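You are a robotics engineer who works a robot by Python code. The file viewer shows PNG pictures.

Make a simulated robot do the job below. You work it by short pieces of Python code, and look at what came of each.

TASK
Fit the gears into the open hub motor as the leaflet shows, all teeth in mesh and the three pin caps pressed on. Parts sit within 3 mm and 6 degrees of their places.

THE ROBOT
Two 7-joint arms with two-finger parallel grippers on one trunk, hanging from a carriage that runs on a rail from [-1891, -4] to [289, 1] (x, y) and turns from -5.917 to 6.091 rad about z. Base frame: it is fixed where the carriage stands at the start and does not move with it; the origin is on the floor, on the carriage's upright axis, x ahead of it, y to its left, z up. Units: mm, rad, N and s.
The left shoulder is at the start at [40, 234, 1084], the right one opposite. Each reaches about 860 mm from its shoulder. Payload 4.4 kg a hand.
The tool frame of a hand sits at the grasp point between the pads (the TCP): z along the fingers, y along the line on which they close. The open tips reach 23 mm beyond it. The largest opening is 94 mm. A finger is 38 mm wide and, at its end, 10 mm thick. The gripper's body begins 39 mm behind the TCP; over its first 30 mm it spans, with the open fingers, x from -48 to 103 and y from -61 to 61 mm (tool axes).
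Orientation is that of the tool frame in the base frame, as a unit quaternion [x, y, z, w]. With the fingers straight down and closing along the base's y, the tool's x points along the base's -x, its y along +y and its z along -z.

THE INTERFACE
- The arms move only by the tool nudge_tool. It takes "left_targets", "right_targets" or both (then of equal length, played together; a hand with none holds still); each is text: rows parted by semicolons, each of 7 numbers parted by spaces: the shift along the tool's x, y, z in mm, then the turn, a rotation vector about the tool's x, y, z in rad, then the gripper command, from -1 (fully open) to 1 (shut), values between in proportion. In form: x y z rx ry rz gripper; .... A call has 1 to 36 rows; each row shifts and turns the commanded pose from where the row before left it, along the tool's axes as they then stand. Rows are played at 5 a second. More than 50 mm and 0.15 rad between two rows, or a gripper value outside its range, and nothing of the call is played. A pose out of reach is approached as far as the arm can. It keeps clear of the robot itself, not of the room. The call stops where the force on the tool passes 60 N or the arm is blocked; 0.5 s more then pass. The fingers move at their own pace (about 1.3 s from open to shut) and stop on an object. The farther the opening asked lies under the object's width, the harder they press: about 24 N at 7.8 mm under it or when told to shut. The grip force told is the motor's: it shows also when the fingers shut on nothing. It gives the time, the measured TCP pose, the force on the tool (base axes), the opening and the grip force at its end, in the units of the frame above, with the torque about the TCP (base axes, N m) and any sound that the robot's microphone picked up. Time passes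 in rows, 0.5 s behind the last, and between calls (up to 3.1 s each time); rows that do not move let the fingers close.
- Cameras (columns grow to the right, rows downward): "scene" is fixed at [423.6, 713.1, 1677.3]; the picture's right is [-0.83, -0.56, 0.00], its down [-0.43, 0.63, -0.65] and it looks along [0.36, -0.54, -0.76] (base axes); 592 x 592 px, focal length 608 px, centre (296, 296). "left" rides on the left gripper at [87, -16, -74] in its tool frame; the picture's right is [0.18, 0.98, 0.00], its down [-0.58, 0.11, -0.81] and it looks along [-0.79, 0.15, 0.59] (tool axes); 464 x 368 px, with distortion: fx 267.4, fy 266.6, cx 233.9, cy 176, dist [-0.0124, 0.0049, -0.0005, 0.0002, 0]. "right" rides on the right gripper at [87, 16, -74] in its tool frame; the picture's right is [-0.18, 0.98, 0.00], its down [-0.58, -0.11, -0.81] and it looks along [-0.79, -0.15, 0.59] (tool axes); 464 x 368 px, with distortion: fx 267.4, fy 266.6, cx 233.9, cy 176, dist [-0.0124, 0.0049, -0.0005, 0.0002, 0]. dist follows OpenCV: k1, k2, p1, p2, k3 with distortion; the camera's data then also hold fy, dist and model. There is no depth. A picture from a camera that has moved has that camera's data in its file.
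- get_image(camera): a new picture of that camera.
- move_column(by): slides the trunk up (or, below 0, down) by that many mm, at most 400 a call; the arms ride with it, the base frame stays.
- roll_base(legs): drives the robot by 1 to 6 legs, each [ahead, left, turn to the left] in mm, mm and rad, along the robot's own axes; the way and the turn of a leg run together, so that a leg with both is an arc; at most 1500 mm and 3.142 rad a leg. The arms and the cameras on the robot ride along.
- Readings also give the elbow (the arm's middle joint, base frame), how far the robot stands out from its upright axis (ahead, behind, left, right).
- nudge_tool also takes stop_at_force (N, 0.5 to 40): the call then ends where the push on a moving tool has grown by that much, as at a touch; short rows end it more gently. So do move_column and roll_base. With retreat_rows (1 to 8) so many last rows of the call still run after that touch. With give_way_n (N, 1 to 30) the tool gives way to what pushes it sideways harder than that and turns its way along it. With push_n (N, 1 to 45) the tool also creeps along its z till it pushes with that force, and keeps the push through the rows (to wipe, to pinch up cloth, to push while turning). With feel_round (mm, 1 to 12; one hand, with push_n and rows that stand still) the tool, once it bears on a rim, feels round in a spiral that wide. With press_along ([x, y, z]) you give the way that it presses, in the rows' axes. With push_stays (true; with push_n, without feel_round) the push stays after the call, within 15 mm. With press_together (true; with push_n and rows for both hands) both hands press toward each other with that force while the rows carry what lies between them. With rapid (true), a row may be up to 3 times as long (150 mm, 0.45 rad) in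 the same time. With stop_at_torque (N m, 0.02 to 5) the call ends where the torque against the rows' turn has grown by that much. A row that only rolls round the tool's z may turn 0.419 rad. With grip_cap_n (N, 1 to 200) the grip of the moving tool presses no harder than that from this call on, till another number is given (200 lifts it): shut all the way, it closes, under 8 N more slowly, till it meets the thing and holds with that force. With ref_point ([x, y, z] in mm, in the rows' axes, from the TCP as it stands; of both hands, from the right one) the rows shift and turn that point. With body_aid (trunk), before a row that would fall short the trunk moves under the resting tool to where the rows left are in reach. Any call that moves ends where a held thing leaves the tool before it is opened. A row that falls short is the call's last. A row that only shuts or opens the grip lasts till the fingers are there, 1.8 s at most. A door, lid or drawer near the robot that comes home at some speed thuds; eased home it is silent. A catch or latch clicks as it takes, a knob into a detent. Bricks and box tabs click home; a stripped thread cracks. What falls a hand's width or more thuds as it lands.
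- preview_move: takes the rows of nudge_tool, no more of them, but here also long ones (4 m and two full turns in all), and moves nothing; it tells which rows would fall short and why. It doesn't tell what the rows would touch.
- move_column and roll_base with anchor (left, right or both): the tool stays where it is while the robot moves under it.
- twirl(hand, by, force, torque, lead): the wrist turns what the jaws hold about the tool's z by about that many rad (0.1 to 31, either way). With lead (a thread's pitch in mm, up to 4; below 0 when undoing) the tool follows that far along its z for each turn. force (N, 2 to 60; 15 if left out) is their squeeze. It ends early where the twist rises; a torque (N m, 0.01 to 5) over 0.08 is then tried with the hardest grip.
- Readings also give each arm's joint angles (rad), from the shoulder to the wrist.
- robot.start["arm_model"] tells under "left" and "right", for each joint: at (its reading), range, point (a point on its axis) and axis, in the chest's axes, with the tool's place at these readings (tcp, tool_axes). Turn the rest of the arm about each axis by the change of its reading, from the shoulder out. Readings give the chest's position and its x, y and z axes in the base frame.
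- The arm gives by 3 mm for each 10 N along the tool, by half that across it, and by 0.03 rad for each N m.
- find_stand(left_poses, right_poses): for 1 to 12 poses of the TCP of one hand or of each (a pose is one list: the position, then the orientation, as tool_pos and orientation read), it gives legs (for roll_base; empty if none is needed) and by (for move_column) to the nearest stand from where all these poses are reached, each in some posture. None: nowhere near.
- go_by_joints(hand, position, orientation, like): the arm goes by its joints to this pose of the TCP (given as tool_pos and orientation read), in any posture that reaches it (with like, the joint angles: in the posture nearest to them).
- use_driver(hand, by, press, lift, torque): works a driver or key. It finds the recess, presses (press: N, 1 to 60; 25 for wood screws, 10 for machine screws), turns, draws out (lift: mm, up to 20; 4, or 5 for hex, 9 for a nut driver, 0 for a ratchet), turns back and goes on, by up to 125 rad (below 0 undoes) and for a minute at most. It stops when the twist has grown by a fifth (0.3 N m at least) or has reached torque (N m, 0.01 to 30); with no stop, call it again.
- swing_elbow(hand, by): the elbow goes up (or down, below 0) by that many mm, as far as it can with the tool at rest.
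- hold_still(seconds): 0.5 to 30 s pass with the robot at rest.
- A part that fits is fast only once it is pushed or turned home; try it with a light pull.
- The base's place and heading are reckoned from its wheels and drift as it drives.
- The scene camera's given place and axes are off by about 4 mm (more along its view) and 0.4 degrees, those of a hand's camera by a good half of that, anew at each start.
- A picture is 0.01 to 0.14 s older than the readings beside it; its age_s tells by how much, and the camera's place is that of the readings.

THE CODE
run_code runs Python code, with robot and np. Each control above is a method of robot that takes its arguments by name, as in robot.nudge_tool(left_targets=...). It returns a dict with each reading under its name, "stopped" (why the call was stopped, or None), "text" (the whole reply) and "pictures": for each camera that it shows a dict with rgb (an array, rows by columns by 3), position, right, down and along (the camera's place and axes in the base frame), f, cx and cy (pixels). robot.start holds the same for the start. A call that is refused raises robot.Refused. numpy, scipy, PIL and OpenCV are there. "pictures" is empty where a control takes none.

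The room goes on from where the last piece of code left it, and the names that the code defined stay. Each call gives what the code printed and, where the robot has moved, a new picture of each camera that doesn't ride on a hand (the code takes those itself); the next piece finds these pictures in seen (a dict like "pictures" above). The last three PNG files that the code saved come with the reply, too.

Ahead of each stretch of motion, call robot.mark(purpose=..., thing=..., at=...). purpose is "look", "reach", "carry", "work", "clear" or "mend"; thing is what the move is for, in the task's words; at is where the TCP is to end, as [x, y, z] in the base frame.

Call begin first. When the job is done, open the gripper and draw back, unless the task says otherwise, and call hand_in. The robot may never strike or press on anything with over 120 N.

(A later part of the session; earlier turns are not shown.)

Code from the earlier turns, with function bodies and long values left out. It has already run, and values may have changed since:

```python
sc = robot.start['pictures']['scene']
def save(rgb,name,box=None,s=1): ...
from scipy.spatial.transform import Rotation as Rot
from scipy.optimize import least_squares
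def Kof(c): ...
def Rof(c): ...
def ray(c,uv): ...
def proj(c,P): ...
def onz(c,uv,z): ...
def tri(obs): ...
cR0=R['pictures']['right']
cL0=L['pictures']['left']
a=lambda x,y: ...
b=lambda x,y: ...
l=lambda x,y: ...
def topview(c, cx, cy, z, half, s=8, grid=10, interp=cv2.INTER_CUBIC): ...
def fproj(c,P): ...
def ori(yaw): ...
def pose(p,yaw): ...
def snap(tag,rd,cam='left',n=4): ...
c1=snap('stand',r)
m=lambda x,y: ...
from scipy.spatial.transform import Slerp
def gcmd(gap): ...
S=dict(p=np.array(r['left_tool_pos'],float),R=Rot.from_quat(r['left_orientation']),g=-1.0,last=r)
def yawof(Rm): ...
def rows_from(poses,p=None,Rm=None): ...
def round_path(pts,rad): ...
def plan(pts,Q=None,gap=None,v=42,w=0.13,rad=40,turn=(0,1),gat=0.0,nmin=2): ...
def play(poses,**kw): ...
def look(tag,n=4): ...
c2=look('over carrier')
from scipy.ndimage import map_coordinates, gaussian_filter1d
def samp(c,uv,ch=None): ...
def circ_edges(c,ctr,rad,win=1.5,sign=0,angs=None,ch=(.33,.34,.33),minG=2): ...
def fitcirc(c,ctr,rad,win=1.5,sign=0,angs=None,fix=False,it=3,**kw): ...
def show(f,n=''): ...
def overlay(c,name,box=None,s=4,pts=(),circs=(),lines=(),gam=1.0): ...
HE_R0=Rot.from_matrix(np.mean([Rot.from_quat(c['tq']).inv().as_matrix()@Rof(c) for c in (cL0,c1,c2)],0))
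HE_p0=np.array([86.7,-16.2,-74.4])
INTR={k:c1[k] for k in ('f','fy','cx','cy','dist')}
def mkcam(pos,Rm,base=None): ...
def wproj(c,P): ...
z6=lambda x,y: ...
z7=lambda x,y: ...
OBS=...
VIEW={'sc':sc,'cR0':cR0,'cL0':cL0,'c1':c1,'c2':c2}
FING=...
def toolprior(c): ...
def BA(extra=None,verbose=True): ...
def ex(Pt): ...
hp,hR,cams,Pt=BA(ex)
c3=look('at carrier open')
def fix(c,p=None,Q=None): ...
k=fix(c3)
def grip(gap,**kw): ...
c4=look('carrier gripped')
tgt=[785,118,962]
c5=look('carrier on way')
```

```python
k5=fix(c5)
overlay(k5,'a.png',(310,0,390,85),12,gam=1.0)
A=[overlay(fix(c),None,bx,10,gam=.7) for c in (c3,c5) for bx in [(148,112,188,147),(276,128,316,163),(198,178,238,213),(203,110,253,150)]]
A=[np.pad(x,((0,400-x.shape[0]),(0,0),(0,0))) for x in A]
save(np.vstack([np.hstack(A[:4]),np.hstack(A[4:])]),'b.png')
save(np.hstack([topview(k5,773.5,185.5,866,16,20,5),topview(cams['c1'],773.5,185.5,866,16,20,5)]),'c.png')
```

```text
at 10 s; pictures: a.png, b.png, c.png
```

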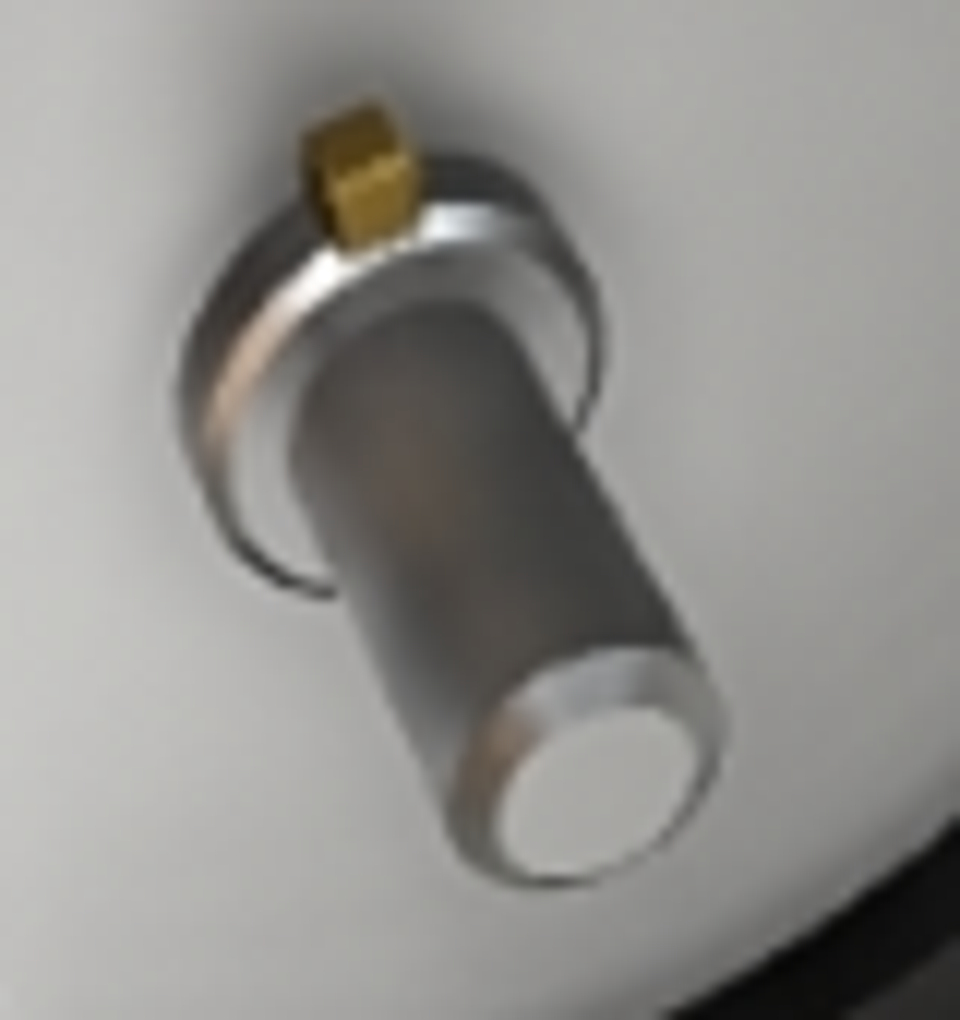

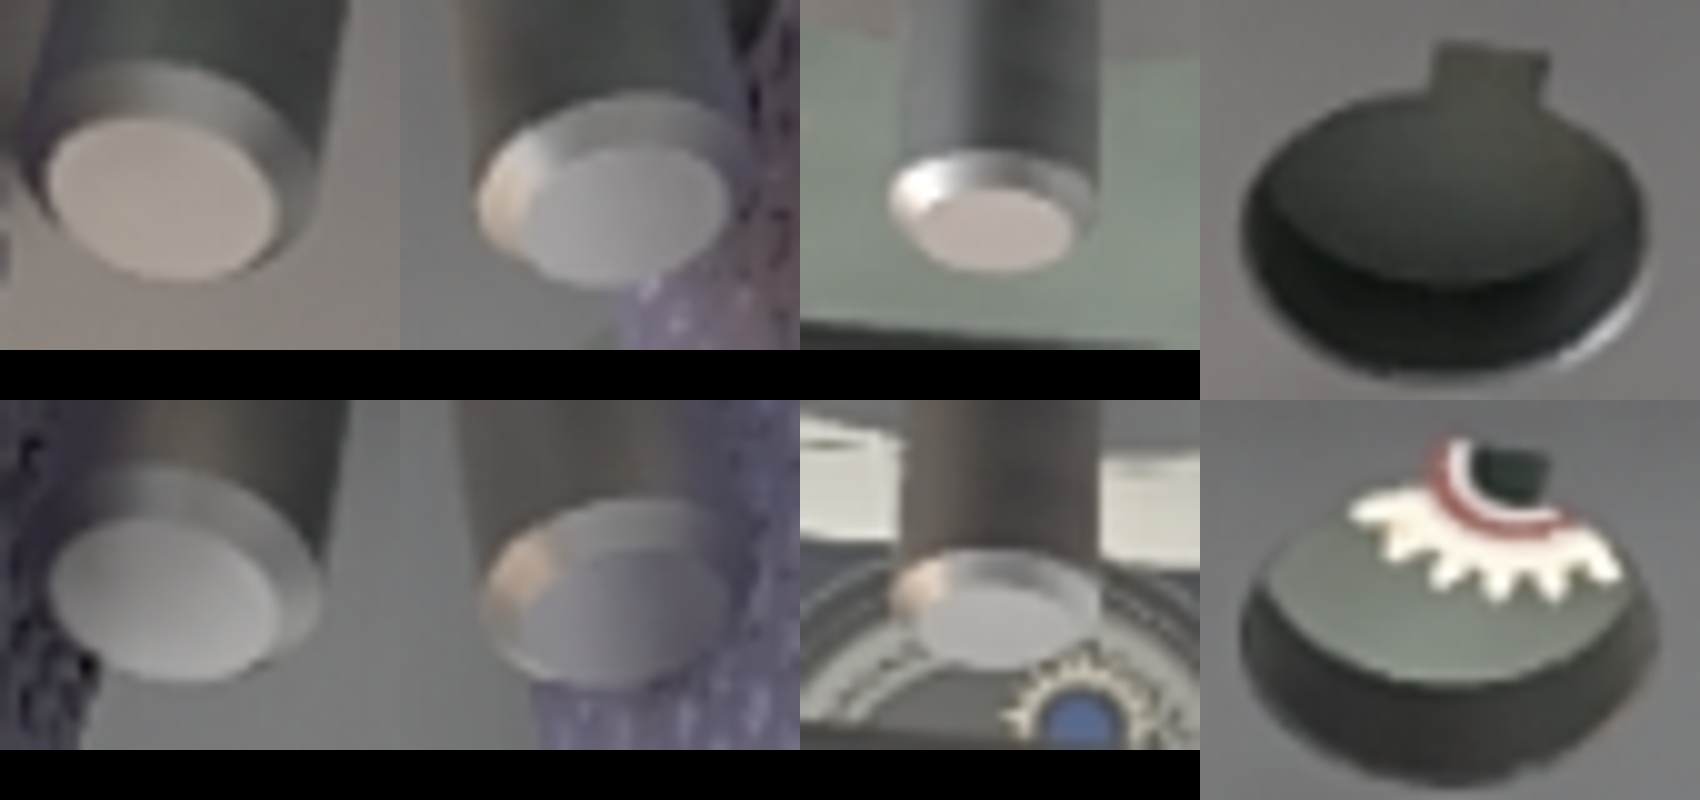

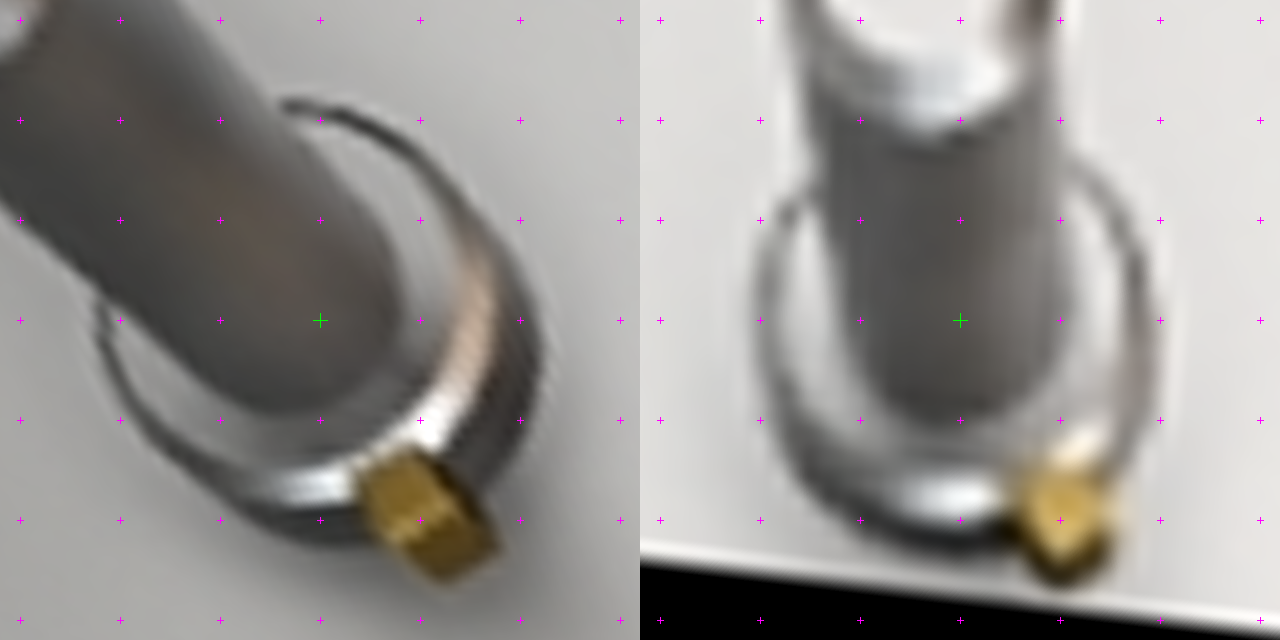

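```python
OBS['c3']=dict(pinC=(164.3,131.9),pinB=(298.8,149.6),pinA=(217.3,200.9),hole=(227.6,133.5)); VIEW['c3']=c3
OBS['c5']=dict(shaft=(310+597/12,793/12),key=(310+377/12,207/12),cap2=(1250/2.8,172/2.8)); VIEW['c5']=c5
hp,hR,cams,Pt=BA(ex)
k=cams['c3']; pins_t=np.array([k['eR'].inv().apply(Pt[n]-k['ep']) for n in ('pinA','pinB','pinC')]); print(pins_t)
cen_t=pins_t.mean(0); d=pins_t-cen_t; an=np.degrees(np.arctan2(d[:,1],d[:,0])); print(cen_t,an)
for c in (c2,c3,c4,c5):
    p,Q=toolprior(c); print(p-c['cp'],np.degrees((Q*c['cR'].inv()).as_rotvec()))
```

```text
cost 33.591588747313445 HE [-0.47  0.95  1.51 -0.02 -0.11  0.1  18.6   1.36] sd [0.65 0.35 0.74 0.18 0.17 0.19 0.22 0.36]
sc [-0.61  0.12  3.03 -0.41  0.37 -0.35] {}
cR0 [-1.39  2.75  0.26  0.22  0.25 -0.05] {}
cL0 [ 1.81 -0.87  0.07 -0.04 -0.02  0.14] {'shaft': [0.0, 0.7]}
c1 [-0.06  0.16  0.04  0.04  0.05 -0.  ] {}
c2 [-0.03  0.15 -0.06  0.02 -0.    0.01] {}
c3 [ 0.53 -0.04  0.19 -0.01 -0.02  0.01] {}
c5 [-0.39 -0.31 -0.28 -0.01 -0.03 -0.04] {'cap2': [-0.0, 0.8]}
bolt1 [712.11 246.21 813.26] [1.19 0.96 1.72]
bolt2 [833.21 125.58 813.26] [1.4  0.8  1.73]
cap2 [812.8  314.77 811.21] [0.95 0.78 1.3 ]
cap3 [803.79 451.93 811.21] [1.33 1.12 1.3 ]
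hole [789.23  17.3  807.82] [0.8  0.67 1.2 ]
key [763.46 180.69 867.02] [0.7  0.46 1.07]
p1 [887.16  37.45 813.09] [1.02 0.72 1.2 ]
p2 [891.96 130.83 813.09] [1.01 0.65 1.2 ]
p3 [904.   202.46 813.09] [1.06 0.68 1.2 ]
pinA [810.83  -7.89 828.33] [0.63 0.49 0.83]
pinB [800.64  48.37 828.32] [0.63 0.48 0.83]
pinC [757.05  11.38 828.35] [0.61 0.5  0.83]
ring [952.65 -62.04 813.9 ] [1.57 1.15 1.86]
shaft [772.84 186.13 902.52] [0.71 0.46 0.98]
sun [760.04 392.65 822.69] [1.37 1.02 1.83]
washer [ 728.48 -177.79  814.11] [0.74 1.22 1.18]
[[-43.56  -0.31   4.86]
 [  5.85  28.45   5.02]
 [  6.   -28.71   5.16]]
[-10.57  -0.19   5.01] [-179.8    60.17  -59.85]
[-0.59 -0.27  0.12] [0.2  0.3  0.01]
[-0.82 -0.21 -0.79] [0.1  0.32 0.1 ]
[-0.3   0.1   0.07] [-0.12  0.05  0.19]
[1.22 0.12 1.25] [ 0.14  0.14 -0.2 ]
at 10 s; pictures: none, as the robot has not moved
```

```python
AX=Pt['shaft'].copy()
off=ori(30.5).apply([cen_t[0],cen_t[1],0]); xy=AX[:2]-off[:2]
tgt=[*xy,906]
robot.mark(purpose='carry',thing='planet carrier',at=tgt)
play(plan([[*xy,960],tgt],30.5,v=24,rad=18,turn=(0,.75)))
c6=look('carrier above collar'); k6=fix(c6)
print(k6['ep']-S['p'],yawof(k6['eR']))
overlay(k6,'a.png',(130,90,340,230),6,circs=[(AX,4.2)],gam=.8)
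```

```text
t 12.5 stopped None | pos [762.3 182.1 904.5] err [-1.34  1.17 -1.5 ] yaw 30.27 roterr [-0.14  0.08 -0.23] | F [-0.8, 0.1, -5.2] T [0.0, 0.04, -0.02] gap 68.5 23.7
    left_joint angles: [1.395, 1.197, -1.417, 2.185, 1.515, -1.599, 1.815]
    left_elbow: [639.3, 485.2, 1058.9]
    left joints allow a turn about the tool's z of: [4.712, -1.047]
[-0.92  0.91 -1.12] 30.24682140478554
at 13 s; pictures: scene, a.png
```

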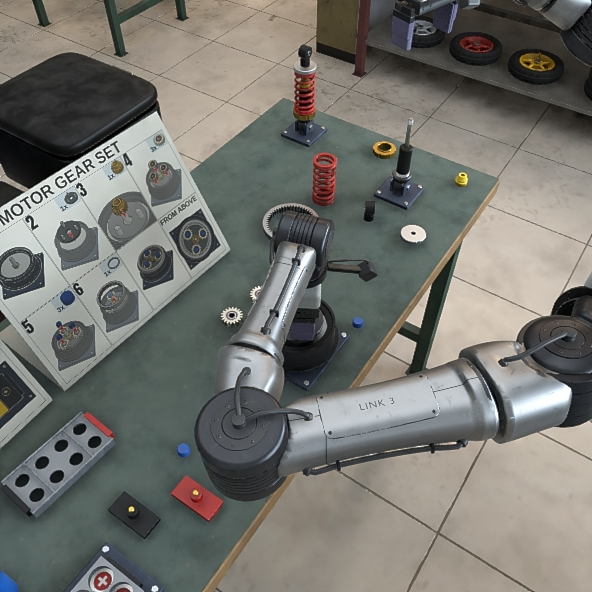

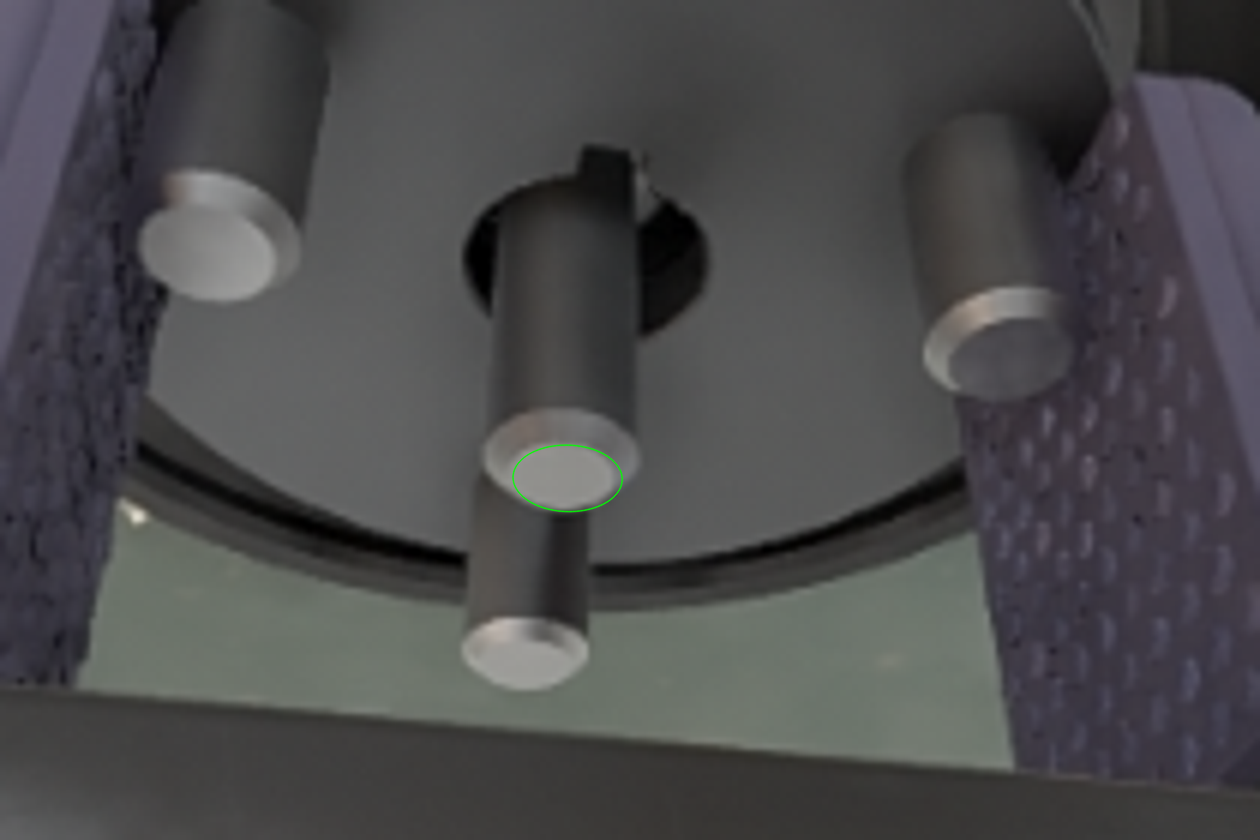

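```python
f=fitcirc(k6,AX,4.0,0.9,-1); show(f)
e=f['c'][:2]-(k6['ep']+k6['eR'].apply(cen_t))[:2]; print('offset',e)
def line(P,n,Q=None,g=None,p0=None,Q0=None):
    p0=S['p'] if p0 is None else np.array(p0,float); Q0=S['R'] if Q0 is None else Q0
    Q=Q0 if Q is None else (ori(Q) if np.isscalar(Q) else Q); sl=Slerp([0,1],Rot.concatenate([Q0,Q]))
    return [(p0+(np.array(P)-p0)*(i+1)/n,sl((i+1)/n),S['g'] if g is None else g) for i in range(n)]
p1_=S['p']+[*e,-3]; p2_=np.r_[p1_[:2],890]
robot.mark(purpose='carry',thing='planet carrier',at=[*p2_[:2],893])
rd=play(line(p1_,2,30.7)+line(p2_,9,p0=p1_,Q0=ori(30.7)),stop_at_force=8)
c7=look('carrier down'); k7=fix(c7); print(k7['ep'])
overlay(k7,'a.png',(60,10,400,240),3.6,circs=[(AX,4.2)],gam=.8)
```

```text
[773.03 185.56 902.52] r 4.20 res 0.06 n 70
offset [ 1.1  -1.42]
t 15.4 stopped stopped in row 11 (left hand): the force on the tool changed by as much as was asked; the commanded pose now lies on the row's line, as far along as the tool got | pos [762.4 181.8 893.7] err [-2.34  2.3   3.7 ] yaw 30.38 roterr [-0.03  0.11 -0.32] | F [-0.9, 1.8, -2.9] T [0.03, 0.0, 0.04] gap 68.5 23.9
    left_joint angles: [1.372, 1.189, -1.426, 2.178, 1.489, -1.581, 1.815]
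    left_elbow: [643.2, 484.0, 1054.8]
    left joints allow a turn about the tool's z of: [4.712, -1.047]
    stopped in row 11 (left hand): the force on the tool changed by as much as was asked; the commanded pose now lies on the row's line, as far along as the tool got
[763.92 181.01 893.67]
at 15 s; pictures: scene, a.png
```

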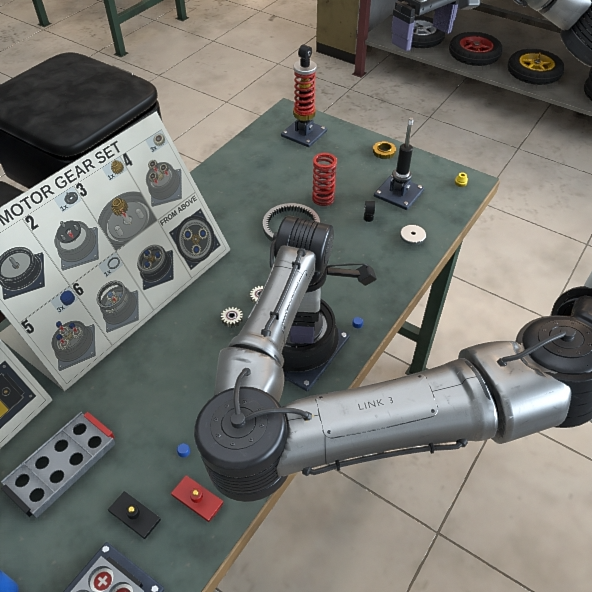

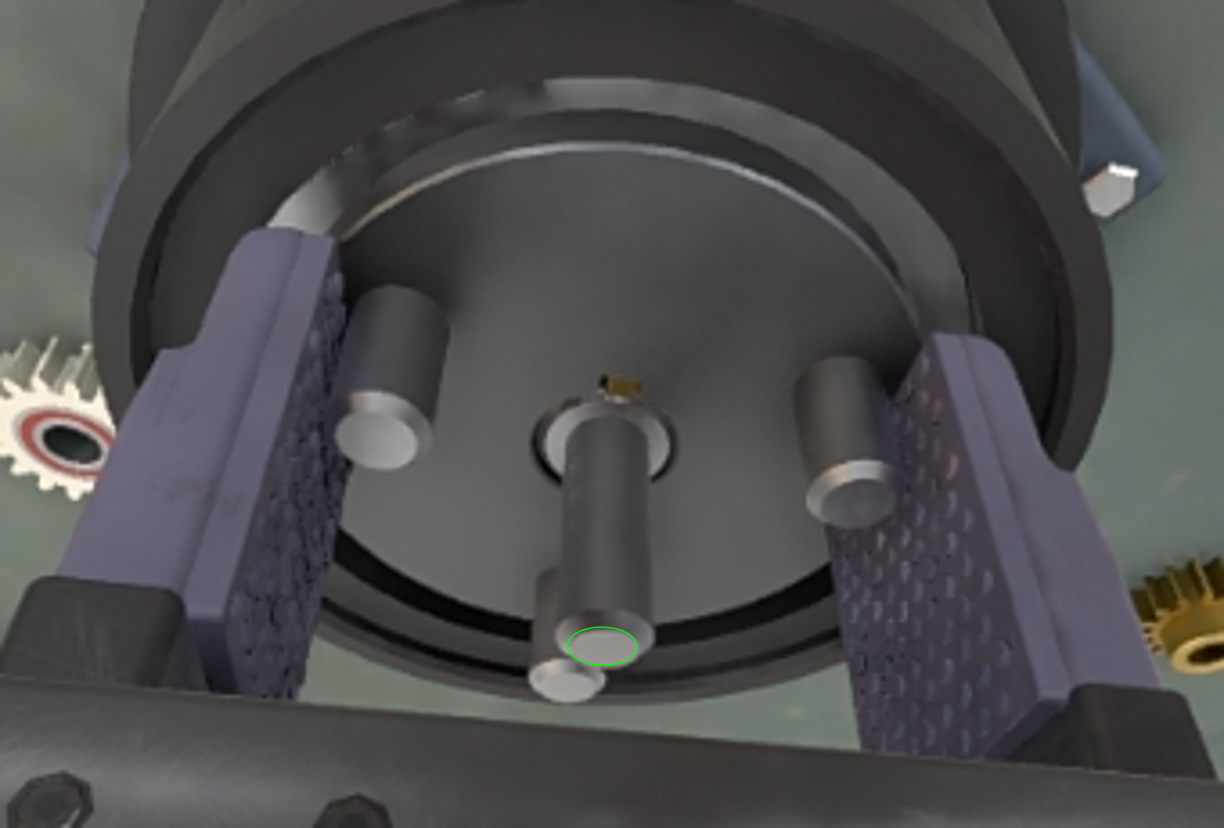

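```python
import re
_play=play
def play(poses,**kw):
    p0,Q0=S['p'].copy(),S['R']
    rd=_play(poses,**kw)
    if rd['stopped']:
        mm=re.search(r'row (\d+)',rd['stopped'])
        if mm:
            i=int(mm.group(1))-1; A=np.array(poses[i-1][0]) if i else p0; B=np.array(poses[i][0]); QA=poses[i-1][1] if i else Q0
            mp=np.array(rd['left_tool_pos']); d=B-A; t=(mp-A)@d/max(d@d,1e-9)
            S['p']=A+t*d; S['R']=Slerp([0,1],Rot.concatenate([QA,poses[i][1]]))(float(np.clip(t,0,1))); S['g']=poses[i][2]
            print('    cmd now',S['p'])
    return rd
S['p'][2]=893.6
robot.mark(purpose='clear',thing='planet carrier',at=[*S['p'][:2],945])
grip(77)
c8=look('carrier released')
tgt=[760,392,880]
robot.mark(purpose='reach',thing='sun gear',at=tgt)
play(plan([[*S['p'][:2],955],[760,330,950],tgt],0,gap=42,v=40,rad=30,turn=(.2,.95),gat=.3))
c9=look('over sun'); k9=fix(c9); print(k9['ep']-S['p'])
overlay(fix(c8),'b.png',(60,10,400,240),3,gam=.8)
overlay(k9,'a.png',(180,10,300,110),10,circs=[(Pt['sun'],6)],gam=.8)
save(topview(k9,*Pt['sun'],22,22,5),'c.png')
```

```text
t 16.4 stopped None | pos [765.  179.  893.9] err [ 0.26 -0.5   0.3 ] yaw 30.74 roterr [0.   0.   0.04] | F [0.4, -0.1, 0.1] T [-0.03, -0.01, 0.0] gap 76.5 0.0
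    left_mean force: [-0.73, 1.11, -0.51]
    left_joint angles: [1.372, 1.187, -1.426, 2.176, 1.487, -1.58, 1.822]
    left_elbow: [644.1, 485.4, 1054.5]
    left joints allow a turn about the tool's z of: [4.712, -1.047]
t 18.7 stopped None | pos [758.  392.8 879.1] err [-2.   0.8 -0.9] yaw 0.00 roterr [-0.23  0.11  0.  ] | F [0.3, -0.5, -1.0] T [0.01, -0.01, -0.03] gap 41.7 0.0
    left_joint angles: [1.265, 1.672, -1.419, 2.053, 1.531, -1.419, 0.688]
    left_elbow: [492.2, 572.8, 1092.3]
    left joints allow a turn about the tool's z of: [3.665, -2.269]
[-0.74 -0.22 -0.63]
at 19 s; pictures: scene, b.png, a.png, c.png
```

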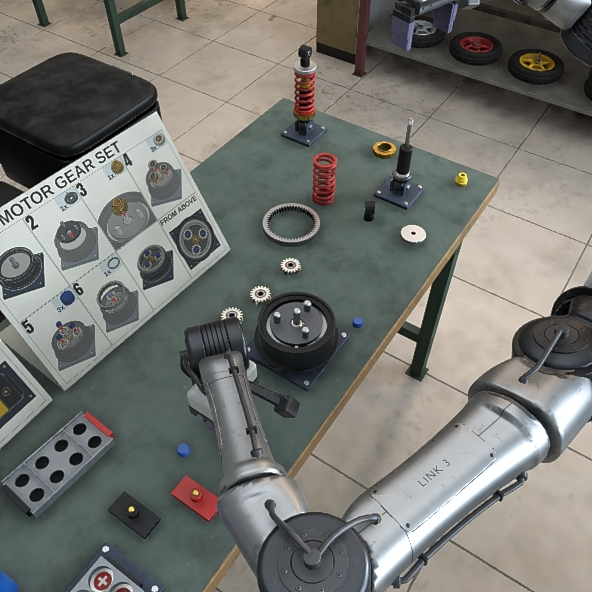

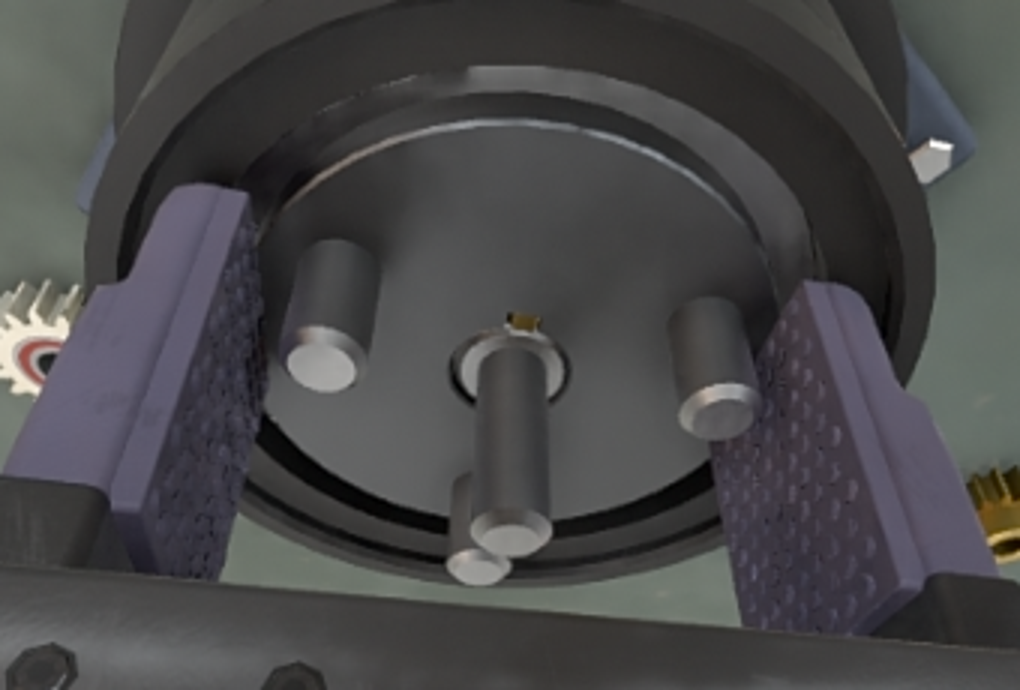

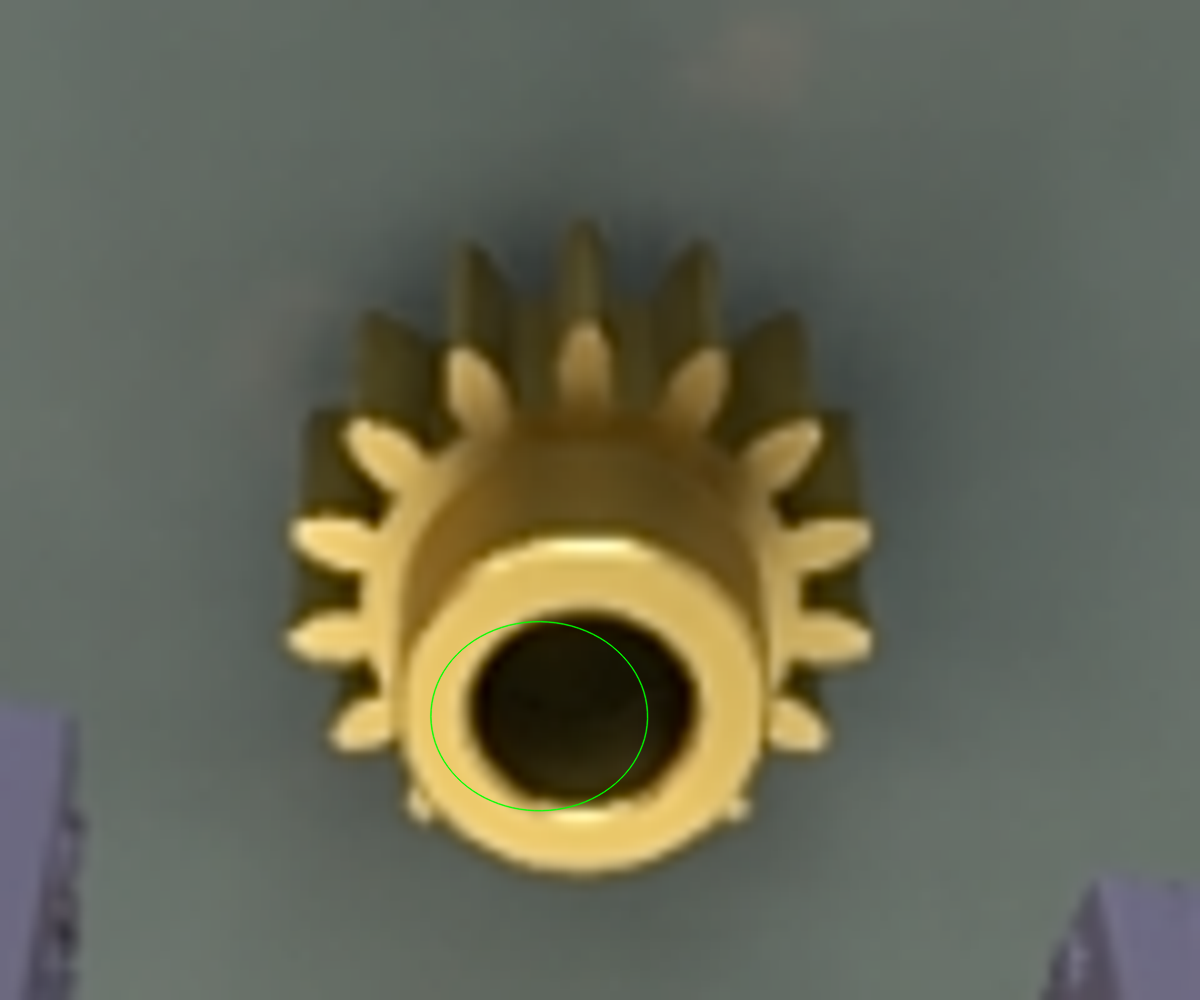

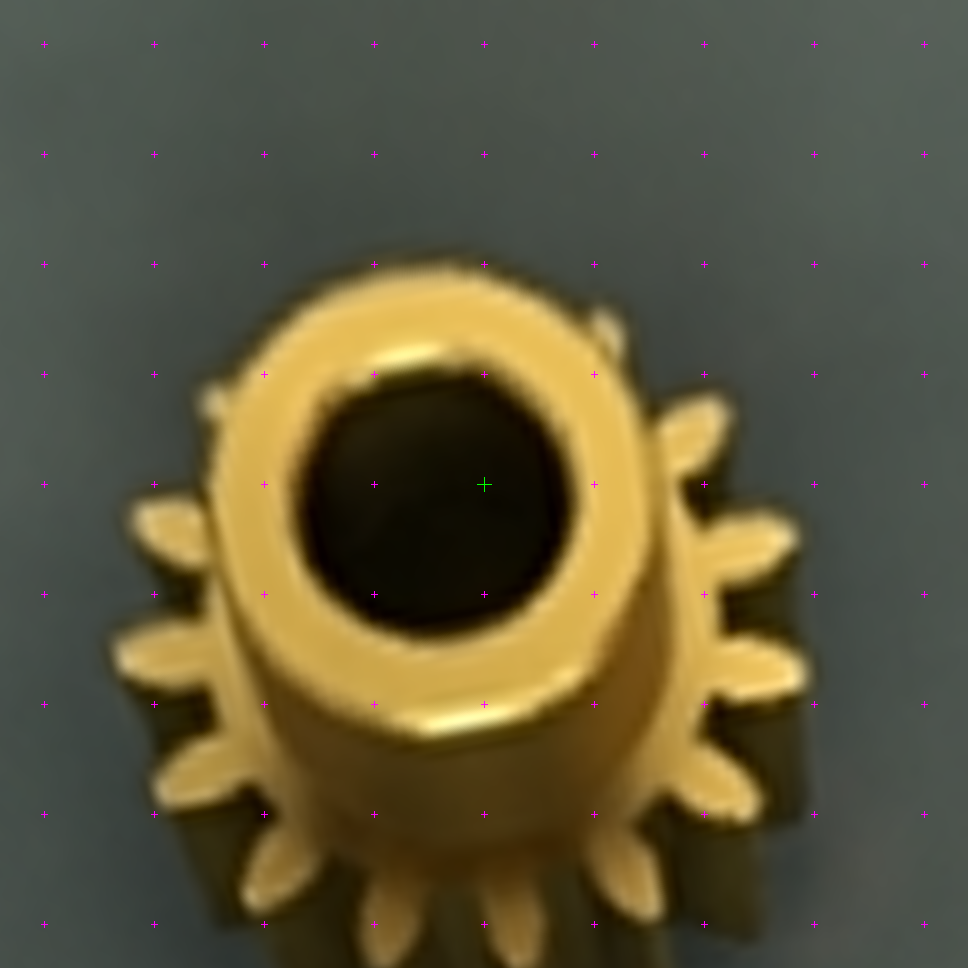

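```python
f=fitcirc(k9,onz(k9,(238.5,81),823.3),6.3,1.2,1); show(f)
f2=fitcirc(k9,f['c'],10.2,1.2,-1); show(f2)
e=f['c'][:2]-k9['ep'][:2]; print(e)
tgt=[*(S['p'][:2]+e),839]
robot.mark(purpose='reach',thing='sun gear',at=tgt)
play(plan([tgt],0,gap=32,v=14))
c10=look('at sun'); k10=fix(c10); print(k10['ep'])
f3=fitcirc(k10,f['c'],6.3,1.8,1); show(f3); print(f3['c']-k10['ep'])
print(tri([(k9,proj(k9,f['c'])),(k10,proj(k10,f3['c']))]))
overlay(k10,'a.png',(150,50,320,180),7,circs=[(f['c'],6.3)],gam=.8)
```

```text
[758.73 394.84 823.3 ] r 6.31 res 0.08 n 72
 [758.78 394.82 823.3 ] r 10.36 res 0.14 n 72
[-0.53  3.06]
t 20.1 stopped None | pos [759.3 394.8 839.1] err [-0.17 -0.26  0.1 ] yaw -0.00 roterr [-0.23  0.    0.  ] | F [0.1, 0.2, -1.1] T [-0.01, 0.01, -0.02] gap 31.9 0.1
    left_joint angles: [1.199, 1.653, -1.475, 2.023, 1.478, -1.309, 0.686]
    left_elbow: [499.2, 572.1, 1088.9]
    left joints allow a turn about the tool's z of: [3.665, -2.269]
[760.1  394.76 838.77]
 [759.14 394.45 823.3 ] r 6.61 res 0.06 n 72
[ -0.96  -0.31 -15.47]
(array([757.86, 394.45, 824.62]), [array([-0.38, -0.05]), array([0.47, 0.06])])
at 20 s; pictures: scene, a.png
```

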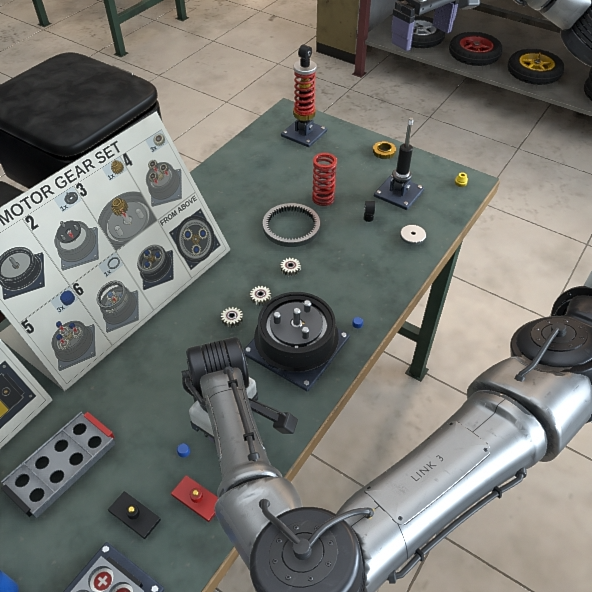

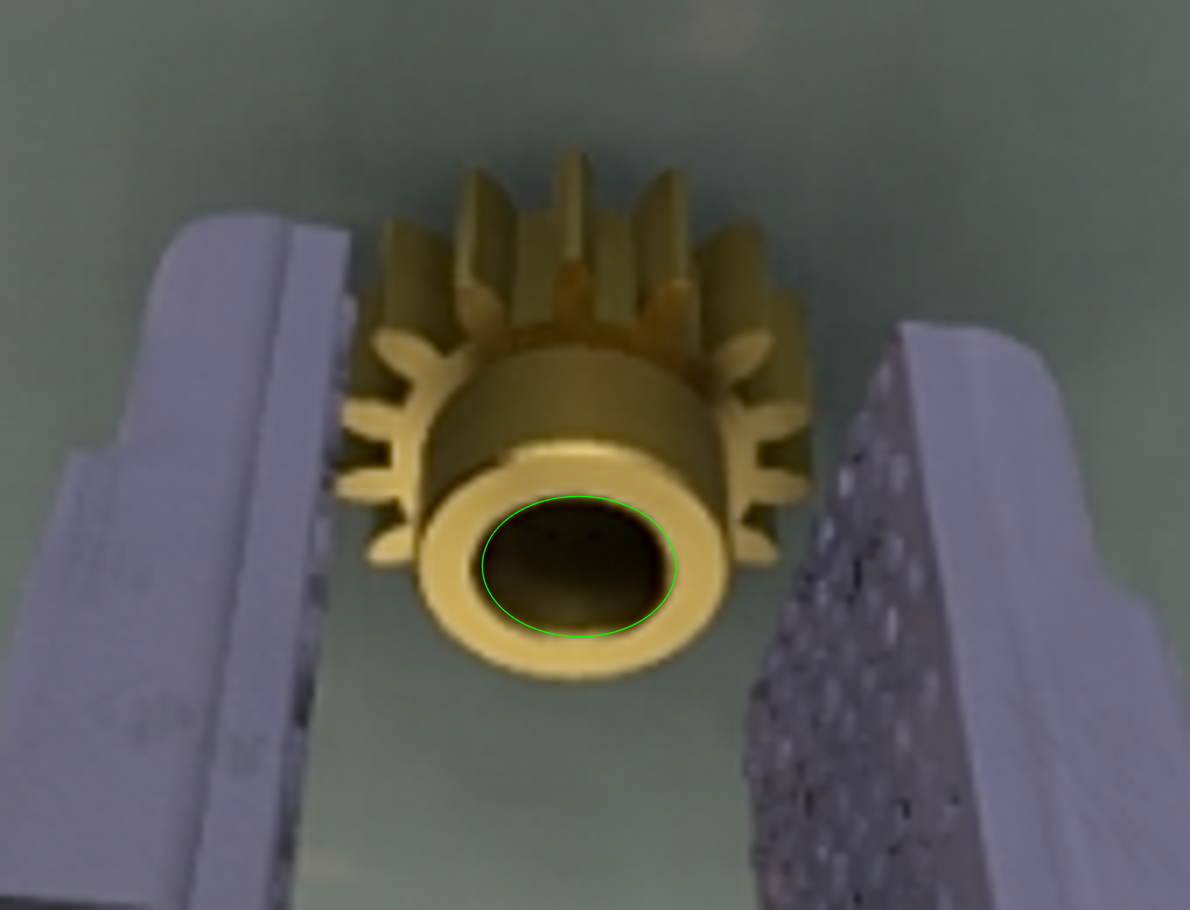

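```python
robot.mark(purpose='reach',thing='sun gear',at=list(S['p']))
grip(0); c11=look('sun gripped')
tgt=[AX[0]+1.5,AX[1],978]
robot.mark(purpose='carry',thing='sun gear',at=tgt)
play(plan([[*S['p'][:2],900],[768,290,985],[tgt[0],tgt[1]+12,992],tgt],0,v=40,rad=35))
c12=look('sun over shaft'); k12=fix(c12); print(k12['ep']-S['p'])
PINS=[np.array([AX[0]+33*np.cos(t),AX[1]+33*np.sin(t),888.7]) for t in np.radians([30.3,150.3,270.3])]
overlay(k12,'a.png',(130,0,340,180),6,circs=[(AX,4.2)]+[(p,4.2) for p in PINS],gam=.8)
```

```text
t 20.9 stopped None | pos [759.3 394.9 839. ] err [-0.17 -0.16  0.  ] yaw -0.00 roterr [-0.23  0.    0.  ] | F [0.6, -0.1, 0.3] T [-0.04, -0.03, 0.0] gap 20.2 23.6
    left_mean force: [0.0, -0.05, 0.08]
    left_joint angles: [1.199, 1.653, -1.475, 2.023, 1.478, -1.309, 0.686]
    left_elbow: [499.2, 572.1, 1088.9]
    left joints allow a turn about the tool's z of: [3.665, -2.269]
t 22.1 stopped stopped in row 5 (left hand): the held thing left the tool; the commanded pose is now the measured one | pos [765.1 346.  939.5] err [ -9.24 159.87 -38.5 ] yaw -0.00 roterr [-0.11 -0.11  0.  ] | F [-0.1, 0.2, 0.1] T [0.01, 0.0, 0.01] gap 0.1 19.4
    left_joint angles: [1.311, 1.59, -1.264, 2.105, 1.6, -1.607, 0.817]
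    left_elbow: [519.6, 563.4, 1088.2]
    left joints allow a turn about the tool's z of: [3.665, -2.094]
    stopped in row 5 (left hand): the held thing left the tool; the commanded pose is now the measured one
    cmd now [763.45 346.01 939.68]
[2.17 0.02 0.06]
at 22 s; pictures: scene, a.png
```

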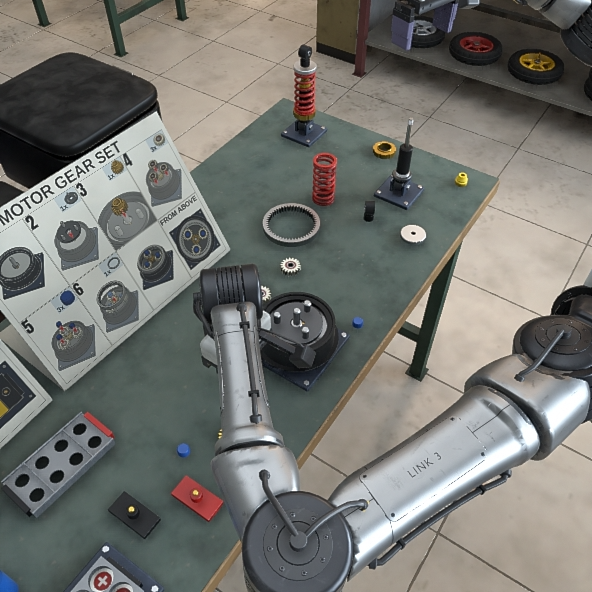

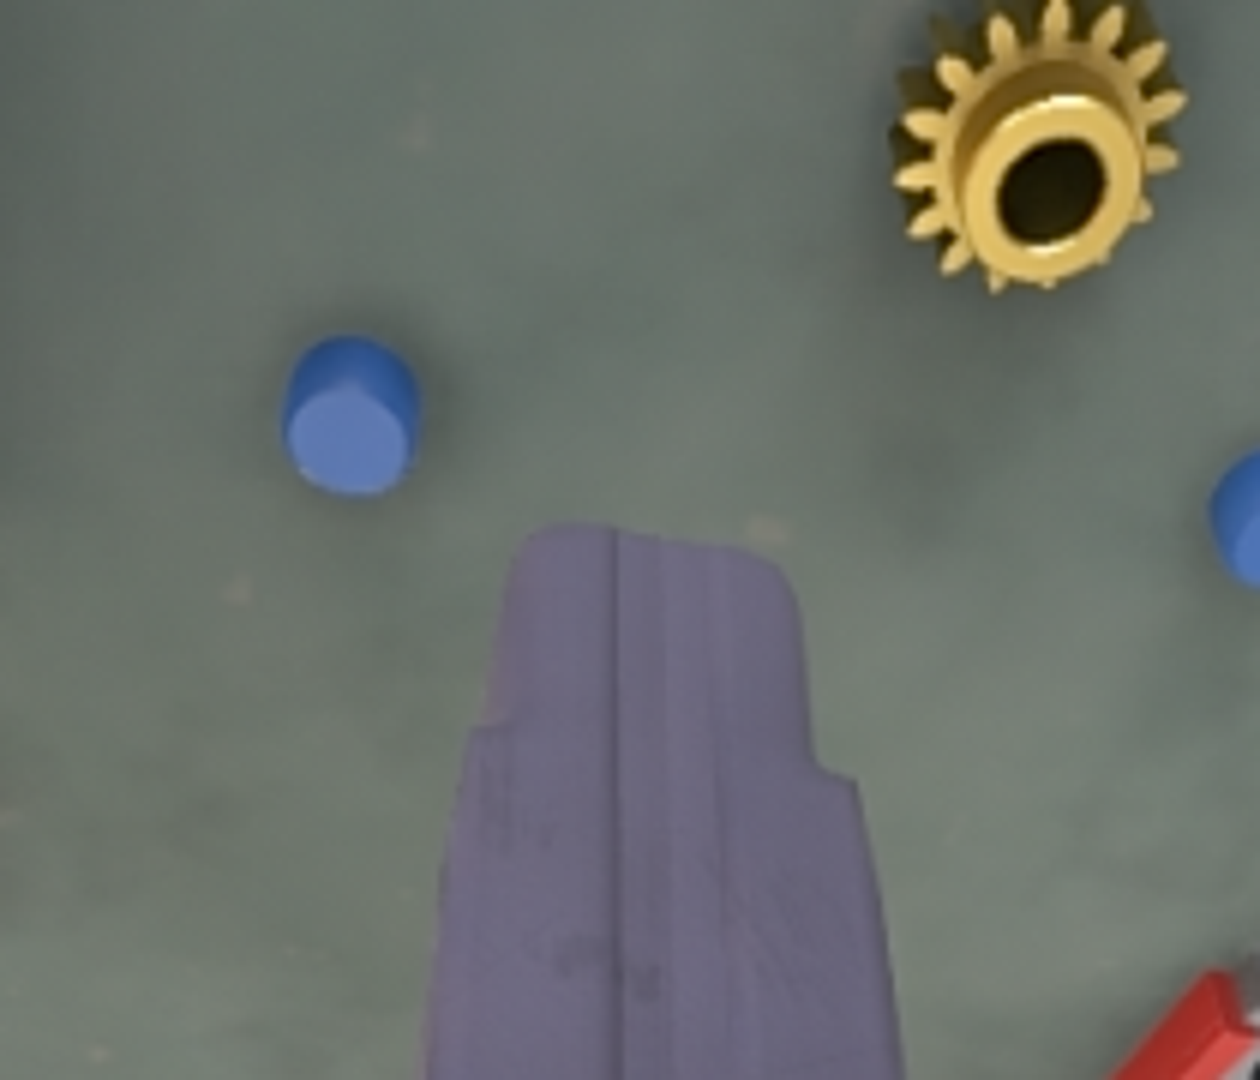

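```python
S['p']=np.array(k12['ep']); S['R']=k12['eR']
print(S['last']['text'])
f4=fitcirc(k12,onz(k12,(130+1051/6,192/6),823.3),6.4,1.2,1); show(f4)
k11=fix(c11); f5=fitcirc(k11,f['c'],6.4,1.8,1); show(f5); print(f5['c']-k11['ep'])
save(np.hstack([overlay(k10,None,(170,50,300,170),5,gam=.8),overlay(k11,None,(170,50,300,170),5,gam=.8)]),'a.png')
def phase(c,ctr,rad,N,angs=None,ch=(.4,.4,.2)):
    t=np.radians(np.arange(0,360,.5) if angs is None else np.array(angs)); v=0
    for rr in rad: v=v+samp(c,fproj(c,np.array(ctr)+np.c_[rr*np.cos(t),rr*np.sin(t),0*t]),ch)
    v=v/len(rad); v=v-gaussian_filter1d(v,360/N/.5*.6,mode='wrap' if angs is None else 'reflect')
    z=(v*np.exp(1j*N*t)).mean(); return np.degrees(np.angle(z))/N%(360/N),abs(z)
for k,ff in ((k9,f),(k10,f3),(k11,f5),(k12,f4)):
    print([ (z,np.round(phase(k,[*ff['c'][:2],z],[14,15,16],15),1).tolist()) for z in (812,813,814,815,816)])
```

```text
time_s: 22.1
left_tool_pos: [765.1, 346.0, 939.5]
left_orientation: [0.0, 1.0, -0.001, 0.001]
left_wrist_force: [-0.1, 0.2, 0.1]
left_wrist_torque: [0.01, 0.0, 0.01]
left_finger_gap: 0.1
left_finger_force: 19.4
left_joint angles: [1.311, 1.59, -1.264, 2.105, 1.6, -1.607, 0.817]
left_elbow: [519.6, 563.4, 1088.2]
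right_tool_pos: [827.0, -289.0, 1179.4]
right_orientation: [0.15, 0.989, 0.0, 0.002]
right_wrist_force: [0.3, -0.4, -0.1]
right_wrist_torque: [-0.01, 0.03, -0.02]
right_finger_gap: 93.8
right_finger_force: 0.1
right_joint angles: [1.869, 0.279, -1.306, 1.051, -1.482, 2.011, -2.311]
right_elbow: [555.9, -410.5, 1199.2]
left joints allow a turn about the tool's z of: [3.665, -2.094]
trunk travel left (down, up): [-221.0, 549.0]
robot x, y, heading: [276.2, 3.0, -0.299]
stands out: [667.0, 94.0, 677.0, 389.0]
chest position: [277.8, -1.4, 1084.9]
chest axes: [[0.9548, -0.2974, 0.0006], [0.2974, 0.9548, -0.0003], [-0.0005, 0.0004, 1.0]]
stopped in row 5 (left hand): the held thing left the tool; the commanded pose is now the measured one
 [758.86 395.47 823.3 ] r 6.22 res 0.08 n 72
 [759.11 394.62 823.3 ] r 6.61 res 0.06 n 72
[ -0.99  -0.24 -15.37]
[(812, [23.5, 11.1]), (813, [22.8, 20.4]), (814, [22.5, 24.0]), (815, [22.2, 20.9]), (816, [21.6, 11.8])]
[(812, [23.8, 7.4]), (813, [22.7, 10.9]), (814, [21.5, 9.2]), (815, [18.3, 4.4]), (816, [12.6, 5.5])]
[(812, [22.7, 1.6]), (813, [21.8, 0.3]), (814, [11.6, 0.6]), (815, [11.8, 1.1]), (816, [11.9, 1.1])]
[(812, [3.1, 17.3]), (813, [2.9, 24.9]), (814, [2.7, 28.3]), (815, [2.4, 26.5]), (816, [2.2, 20.3])]
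at 22 s; pictures: a.png
```

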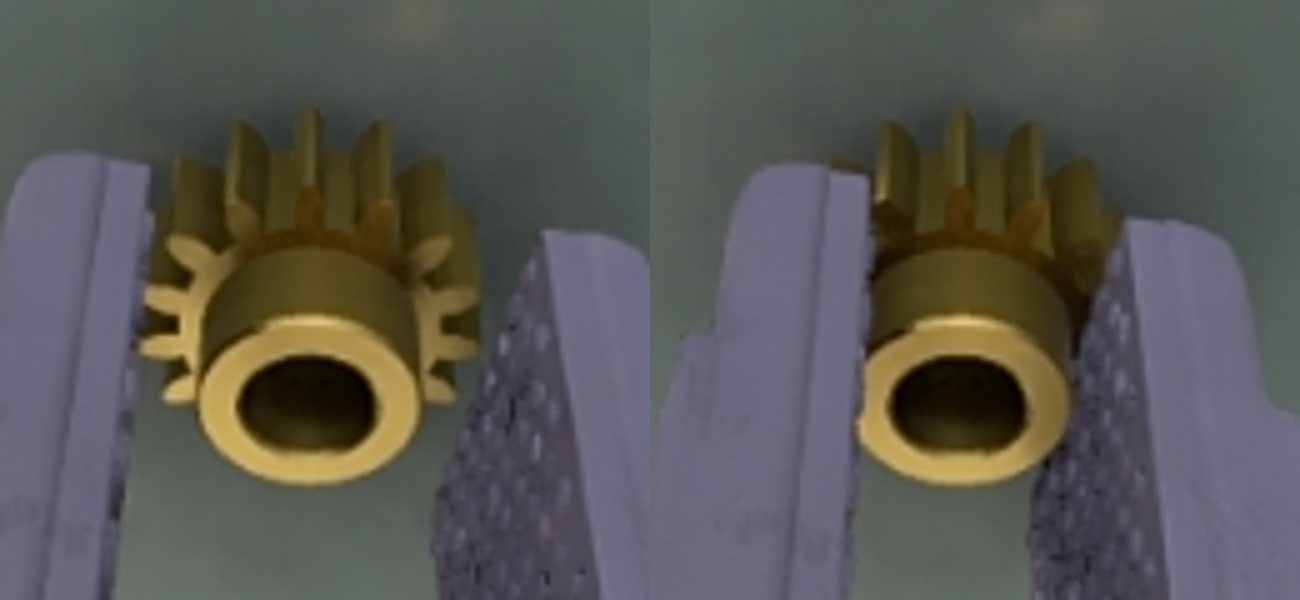

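```python
hc=mkcam(hp,hR); tiles=[[],[],[],[]]; boxes={}
for c in (c12,c11,c10,c9,c5,c8,c2,c1):
    g=c.get('gap',93.9); y=g/2+.7
    for j,P in enumerate([[18.6,-y,23],[-18.6,-y,23],[18.6,y,23],[-18.6,y,23]]):
        u,v=np.round(wproj(hc,np.array(P))).astype(int); bx=(int(u-10),int(v-10),int(u+10),int(v+10)); boxes[g,j]=bx
        t=overlay(c,None,bx,9,gam=.7)
        for q in range(0,180,18): t[q,:5]=255; t[:5,q]=255
        t[90,86:95]=(255,0,0); t[86:95,90]=(255,0,0); t[-1]=0; t[:,-1]=0
        tiles[j].append(t)
save(np.vstack([np.hstack(t) for t in tiles]),'a.png'); print({k:(v[0]+10,v[1]+10) for k,v in boxes.items()})
```

```text
{(0.1, 0): (238, 89), (0.1, 1): (224, 148), (0.1, 2): (242, 90), (0.1, 3): (227, 148), (20.2, 0): (214, 86), (20.2, 1): (205, 145), (20.2, 2): (265, 94), (20.2, 3): (246, 151), (31.9, 0): (200, 83), (31.9, 1): (194, 144), (31.9, 2): (278, 96), (31.9, 3): (256, 152), (41.7, 0): (188, 81), (41.7, 1): (185, 143), (41.7, 2): (289, 97), (41.7, 3): (265, 153), (68.5, 0): (155, 76), (68.5, 1): (158, 140), (68.5, 2): (317, 102), (68.5, 3): (288, 156), (76.5, 0): (144, 75), (76.5, 1): (150, 139), (76.5, 2): (326, 103), (76.5, 3): (295, 157), (84.0, 0): (135, 73), (84.0, 1): (143, 138), (84.0, 2): (334, 105), (84.0, 3): (302, 158), (93.9, 0): (122, 71), (93.9, 1): (133, 136), (93.9, 2): (344, 106), (93.9, 3): (310, 159)}
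at 22 s; pictures: a.png
```

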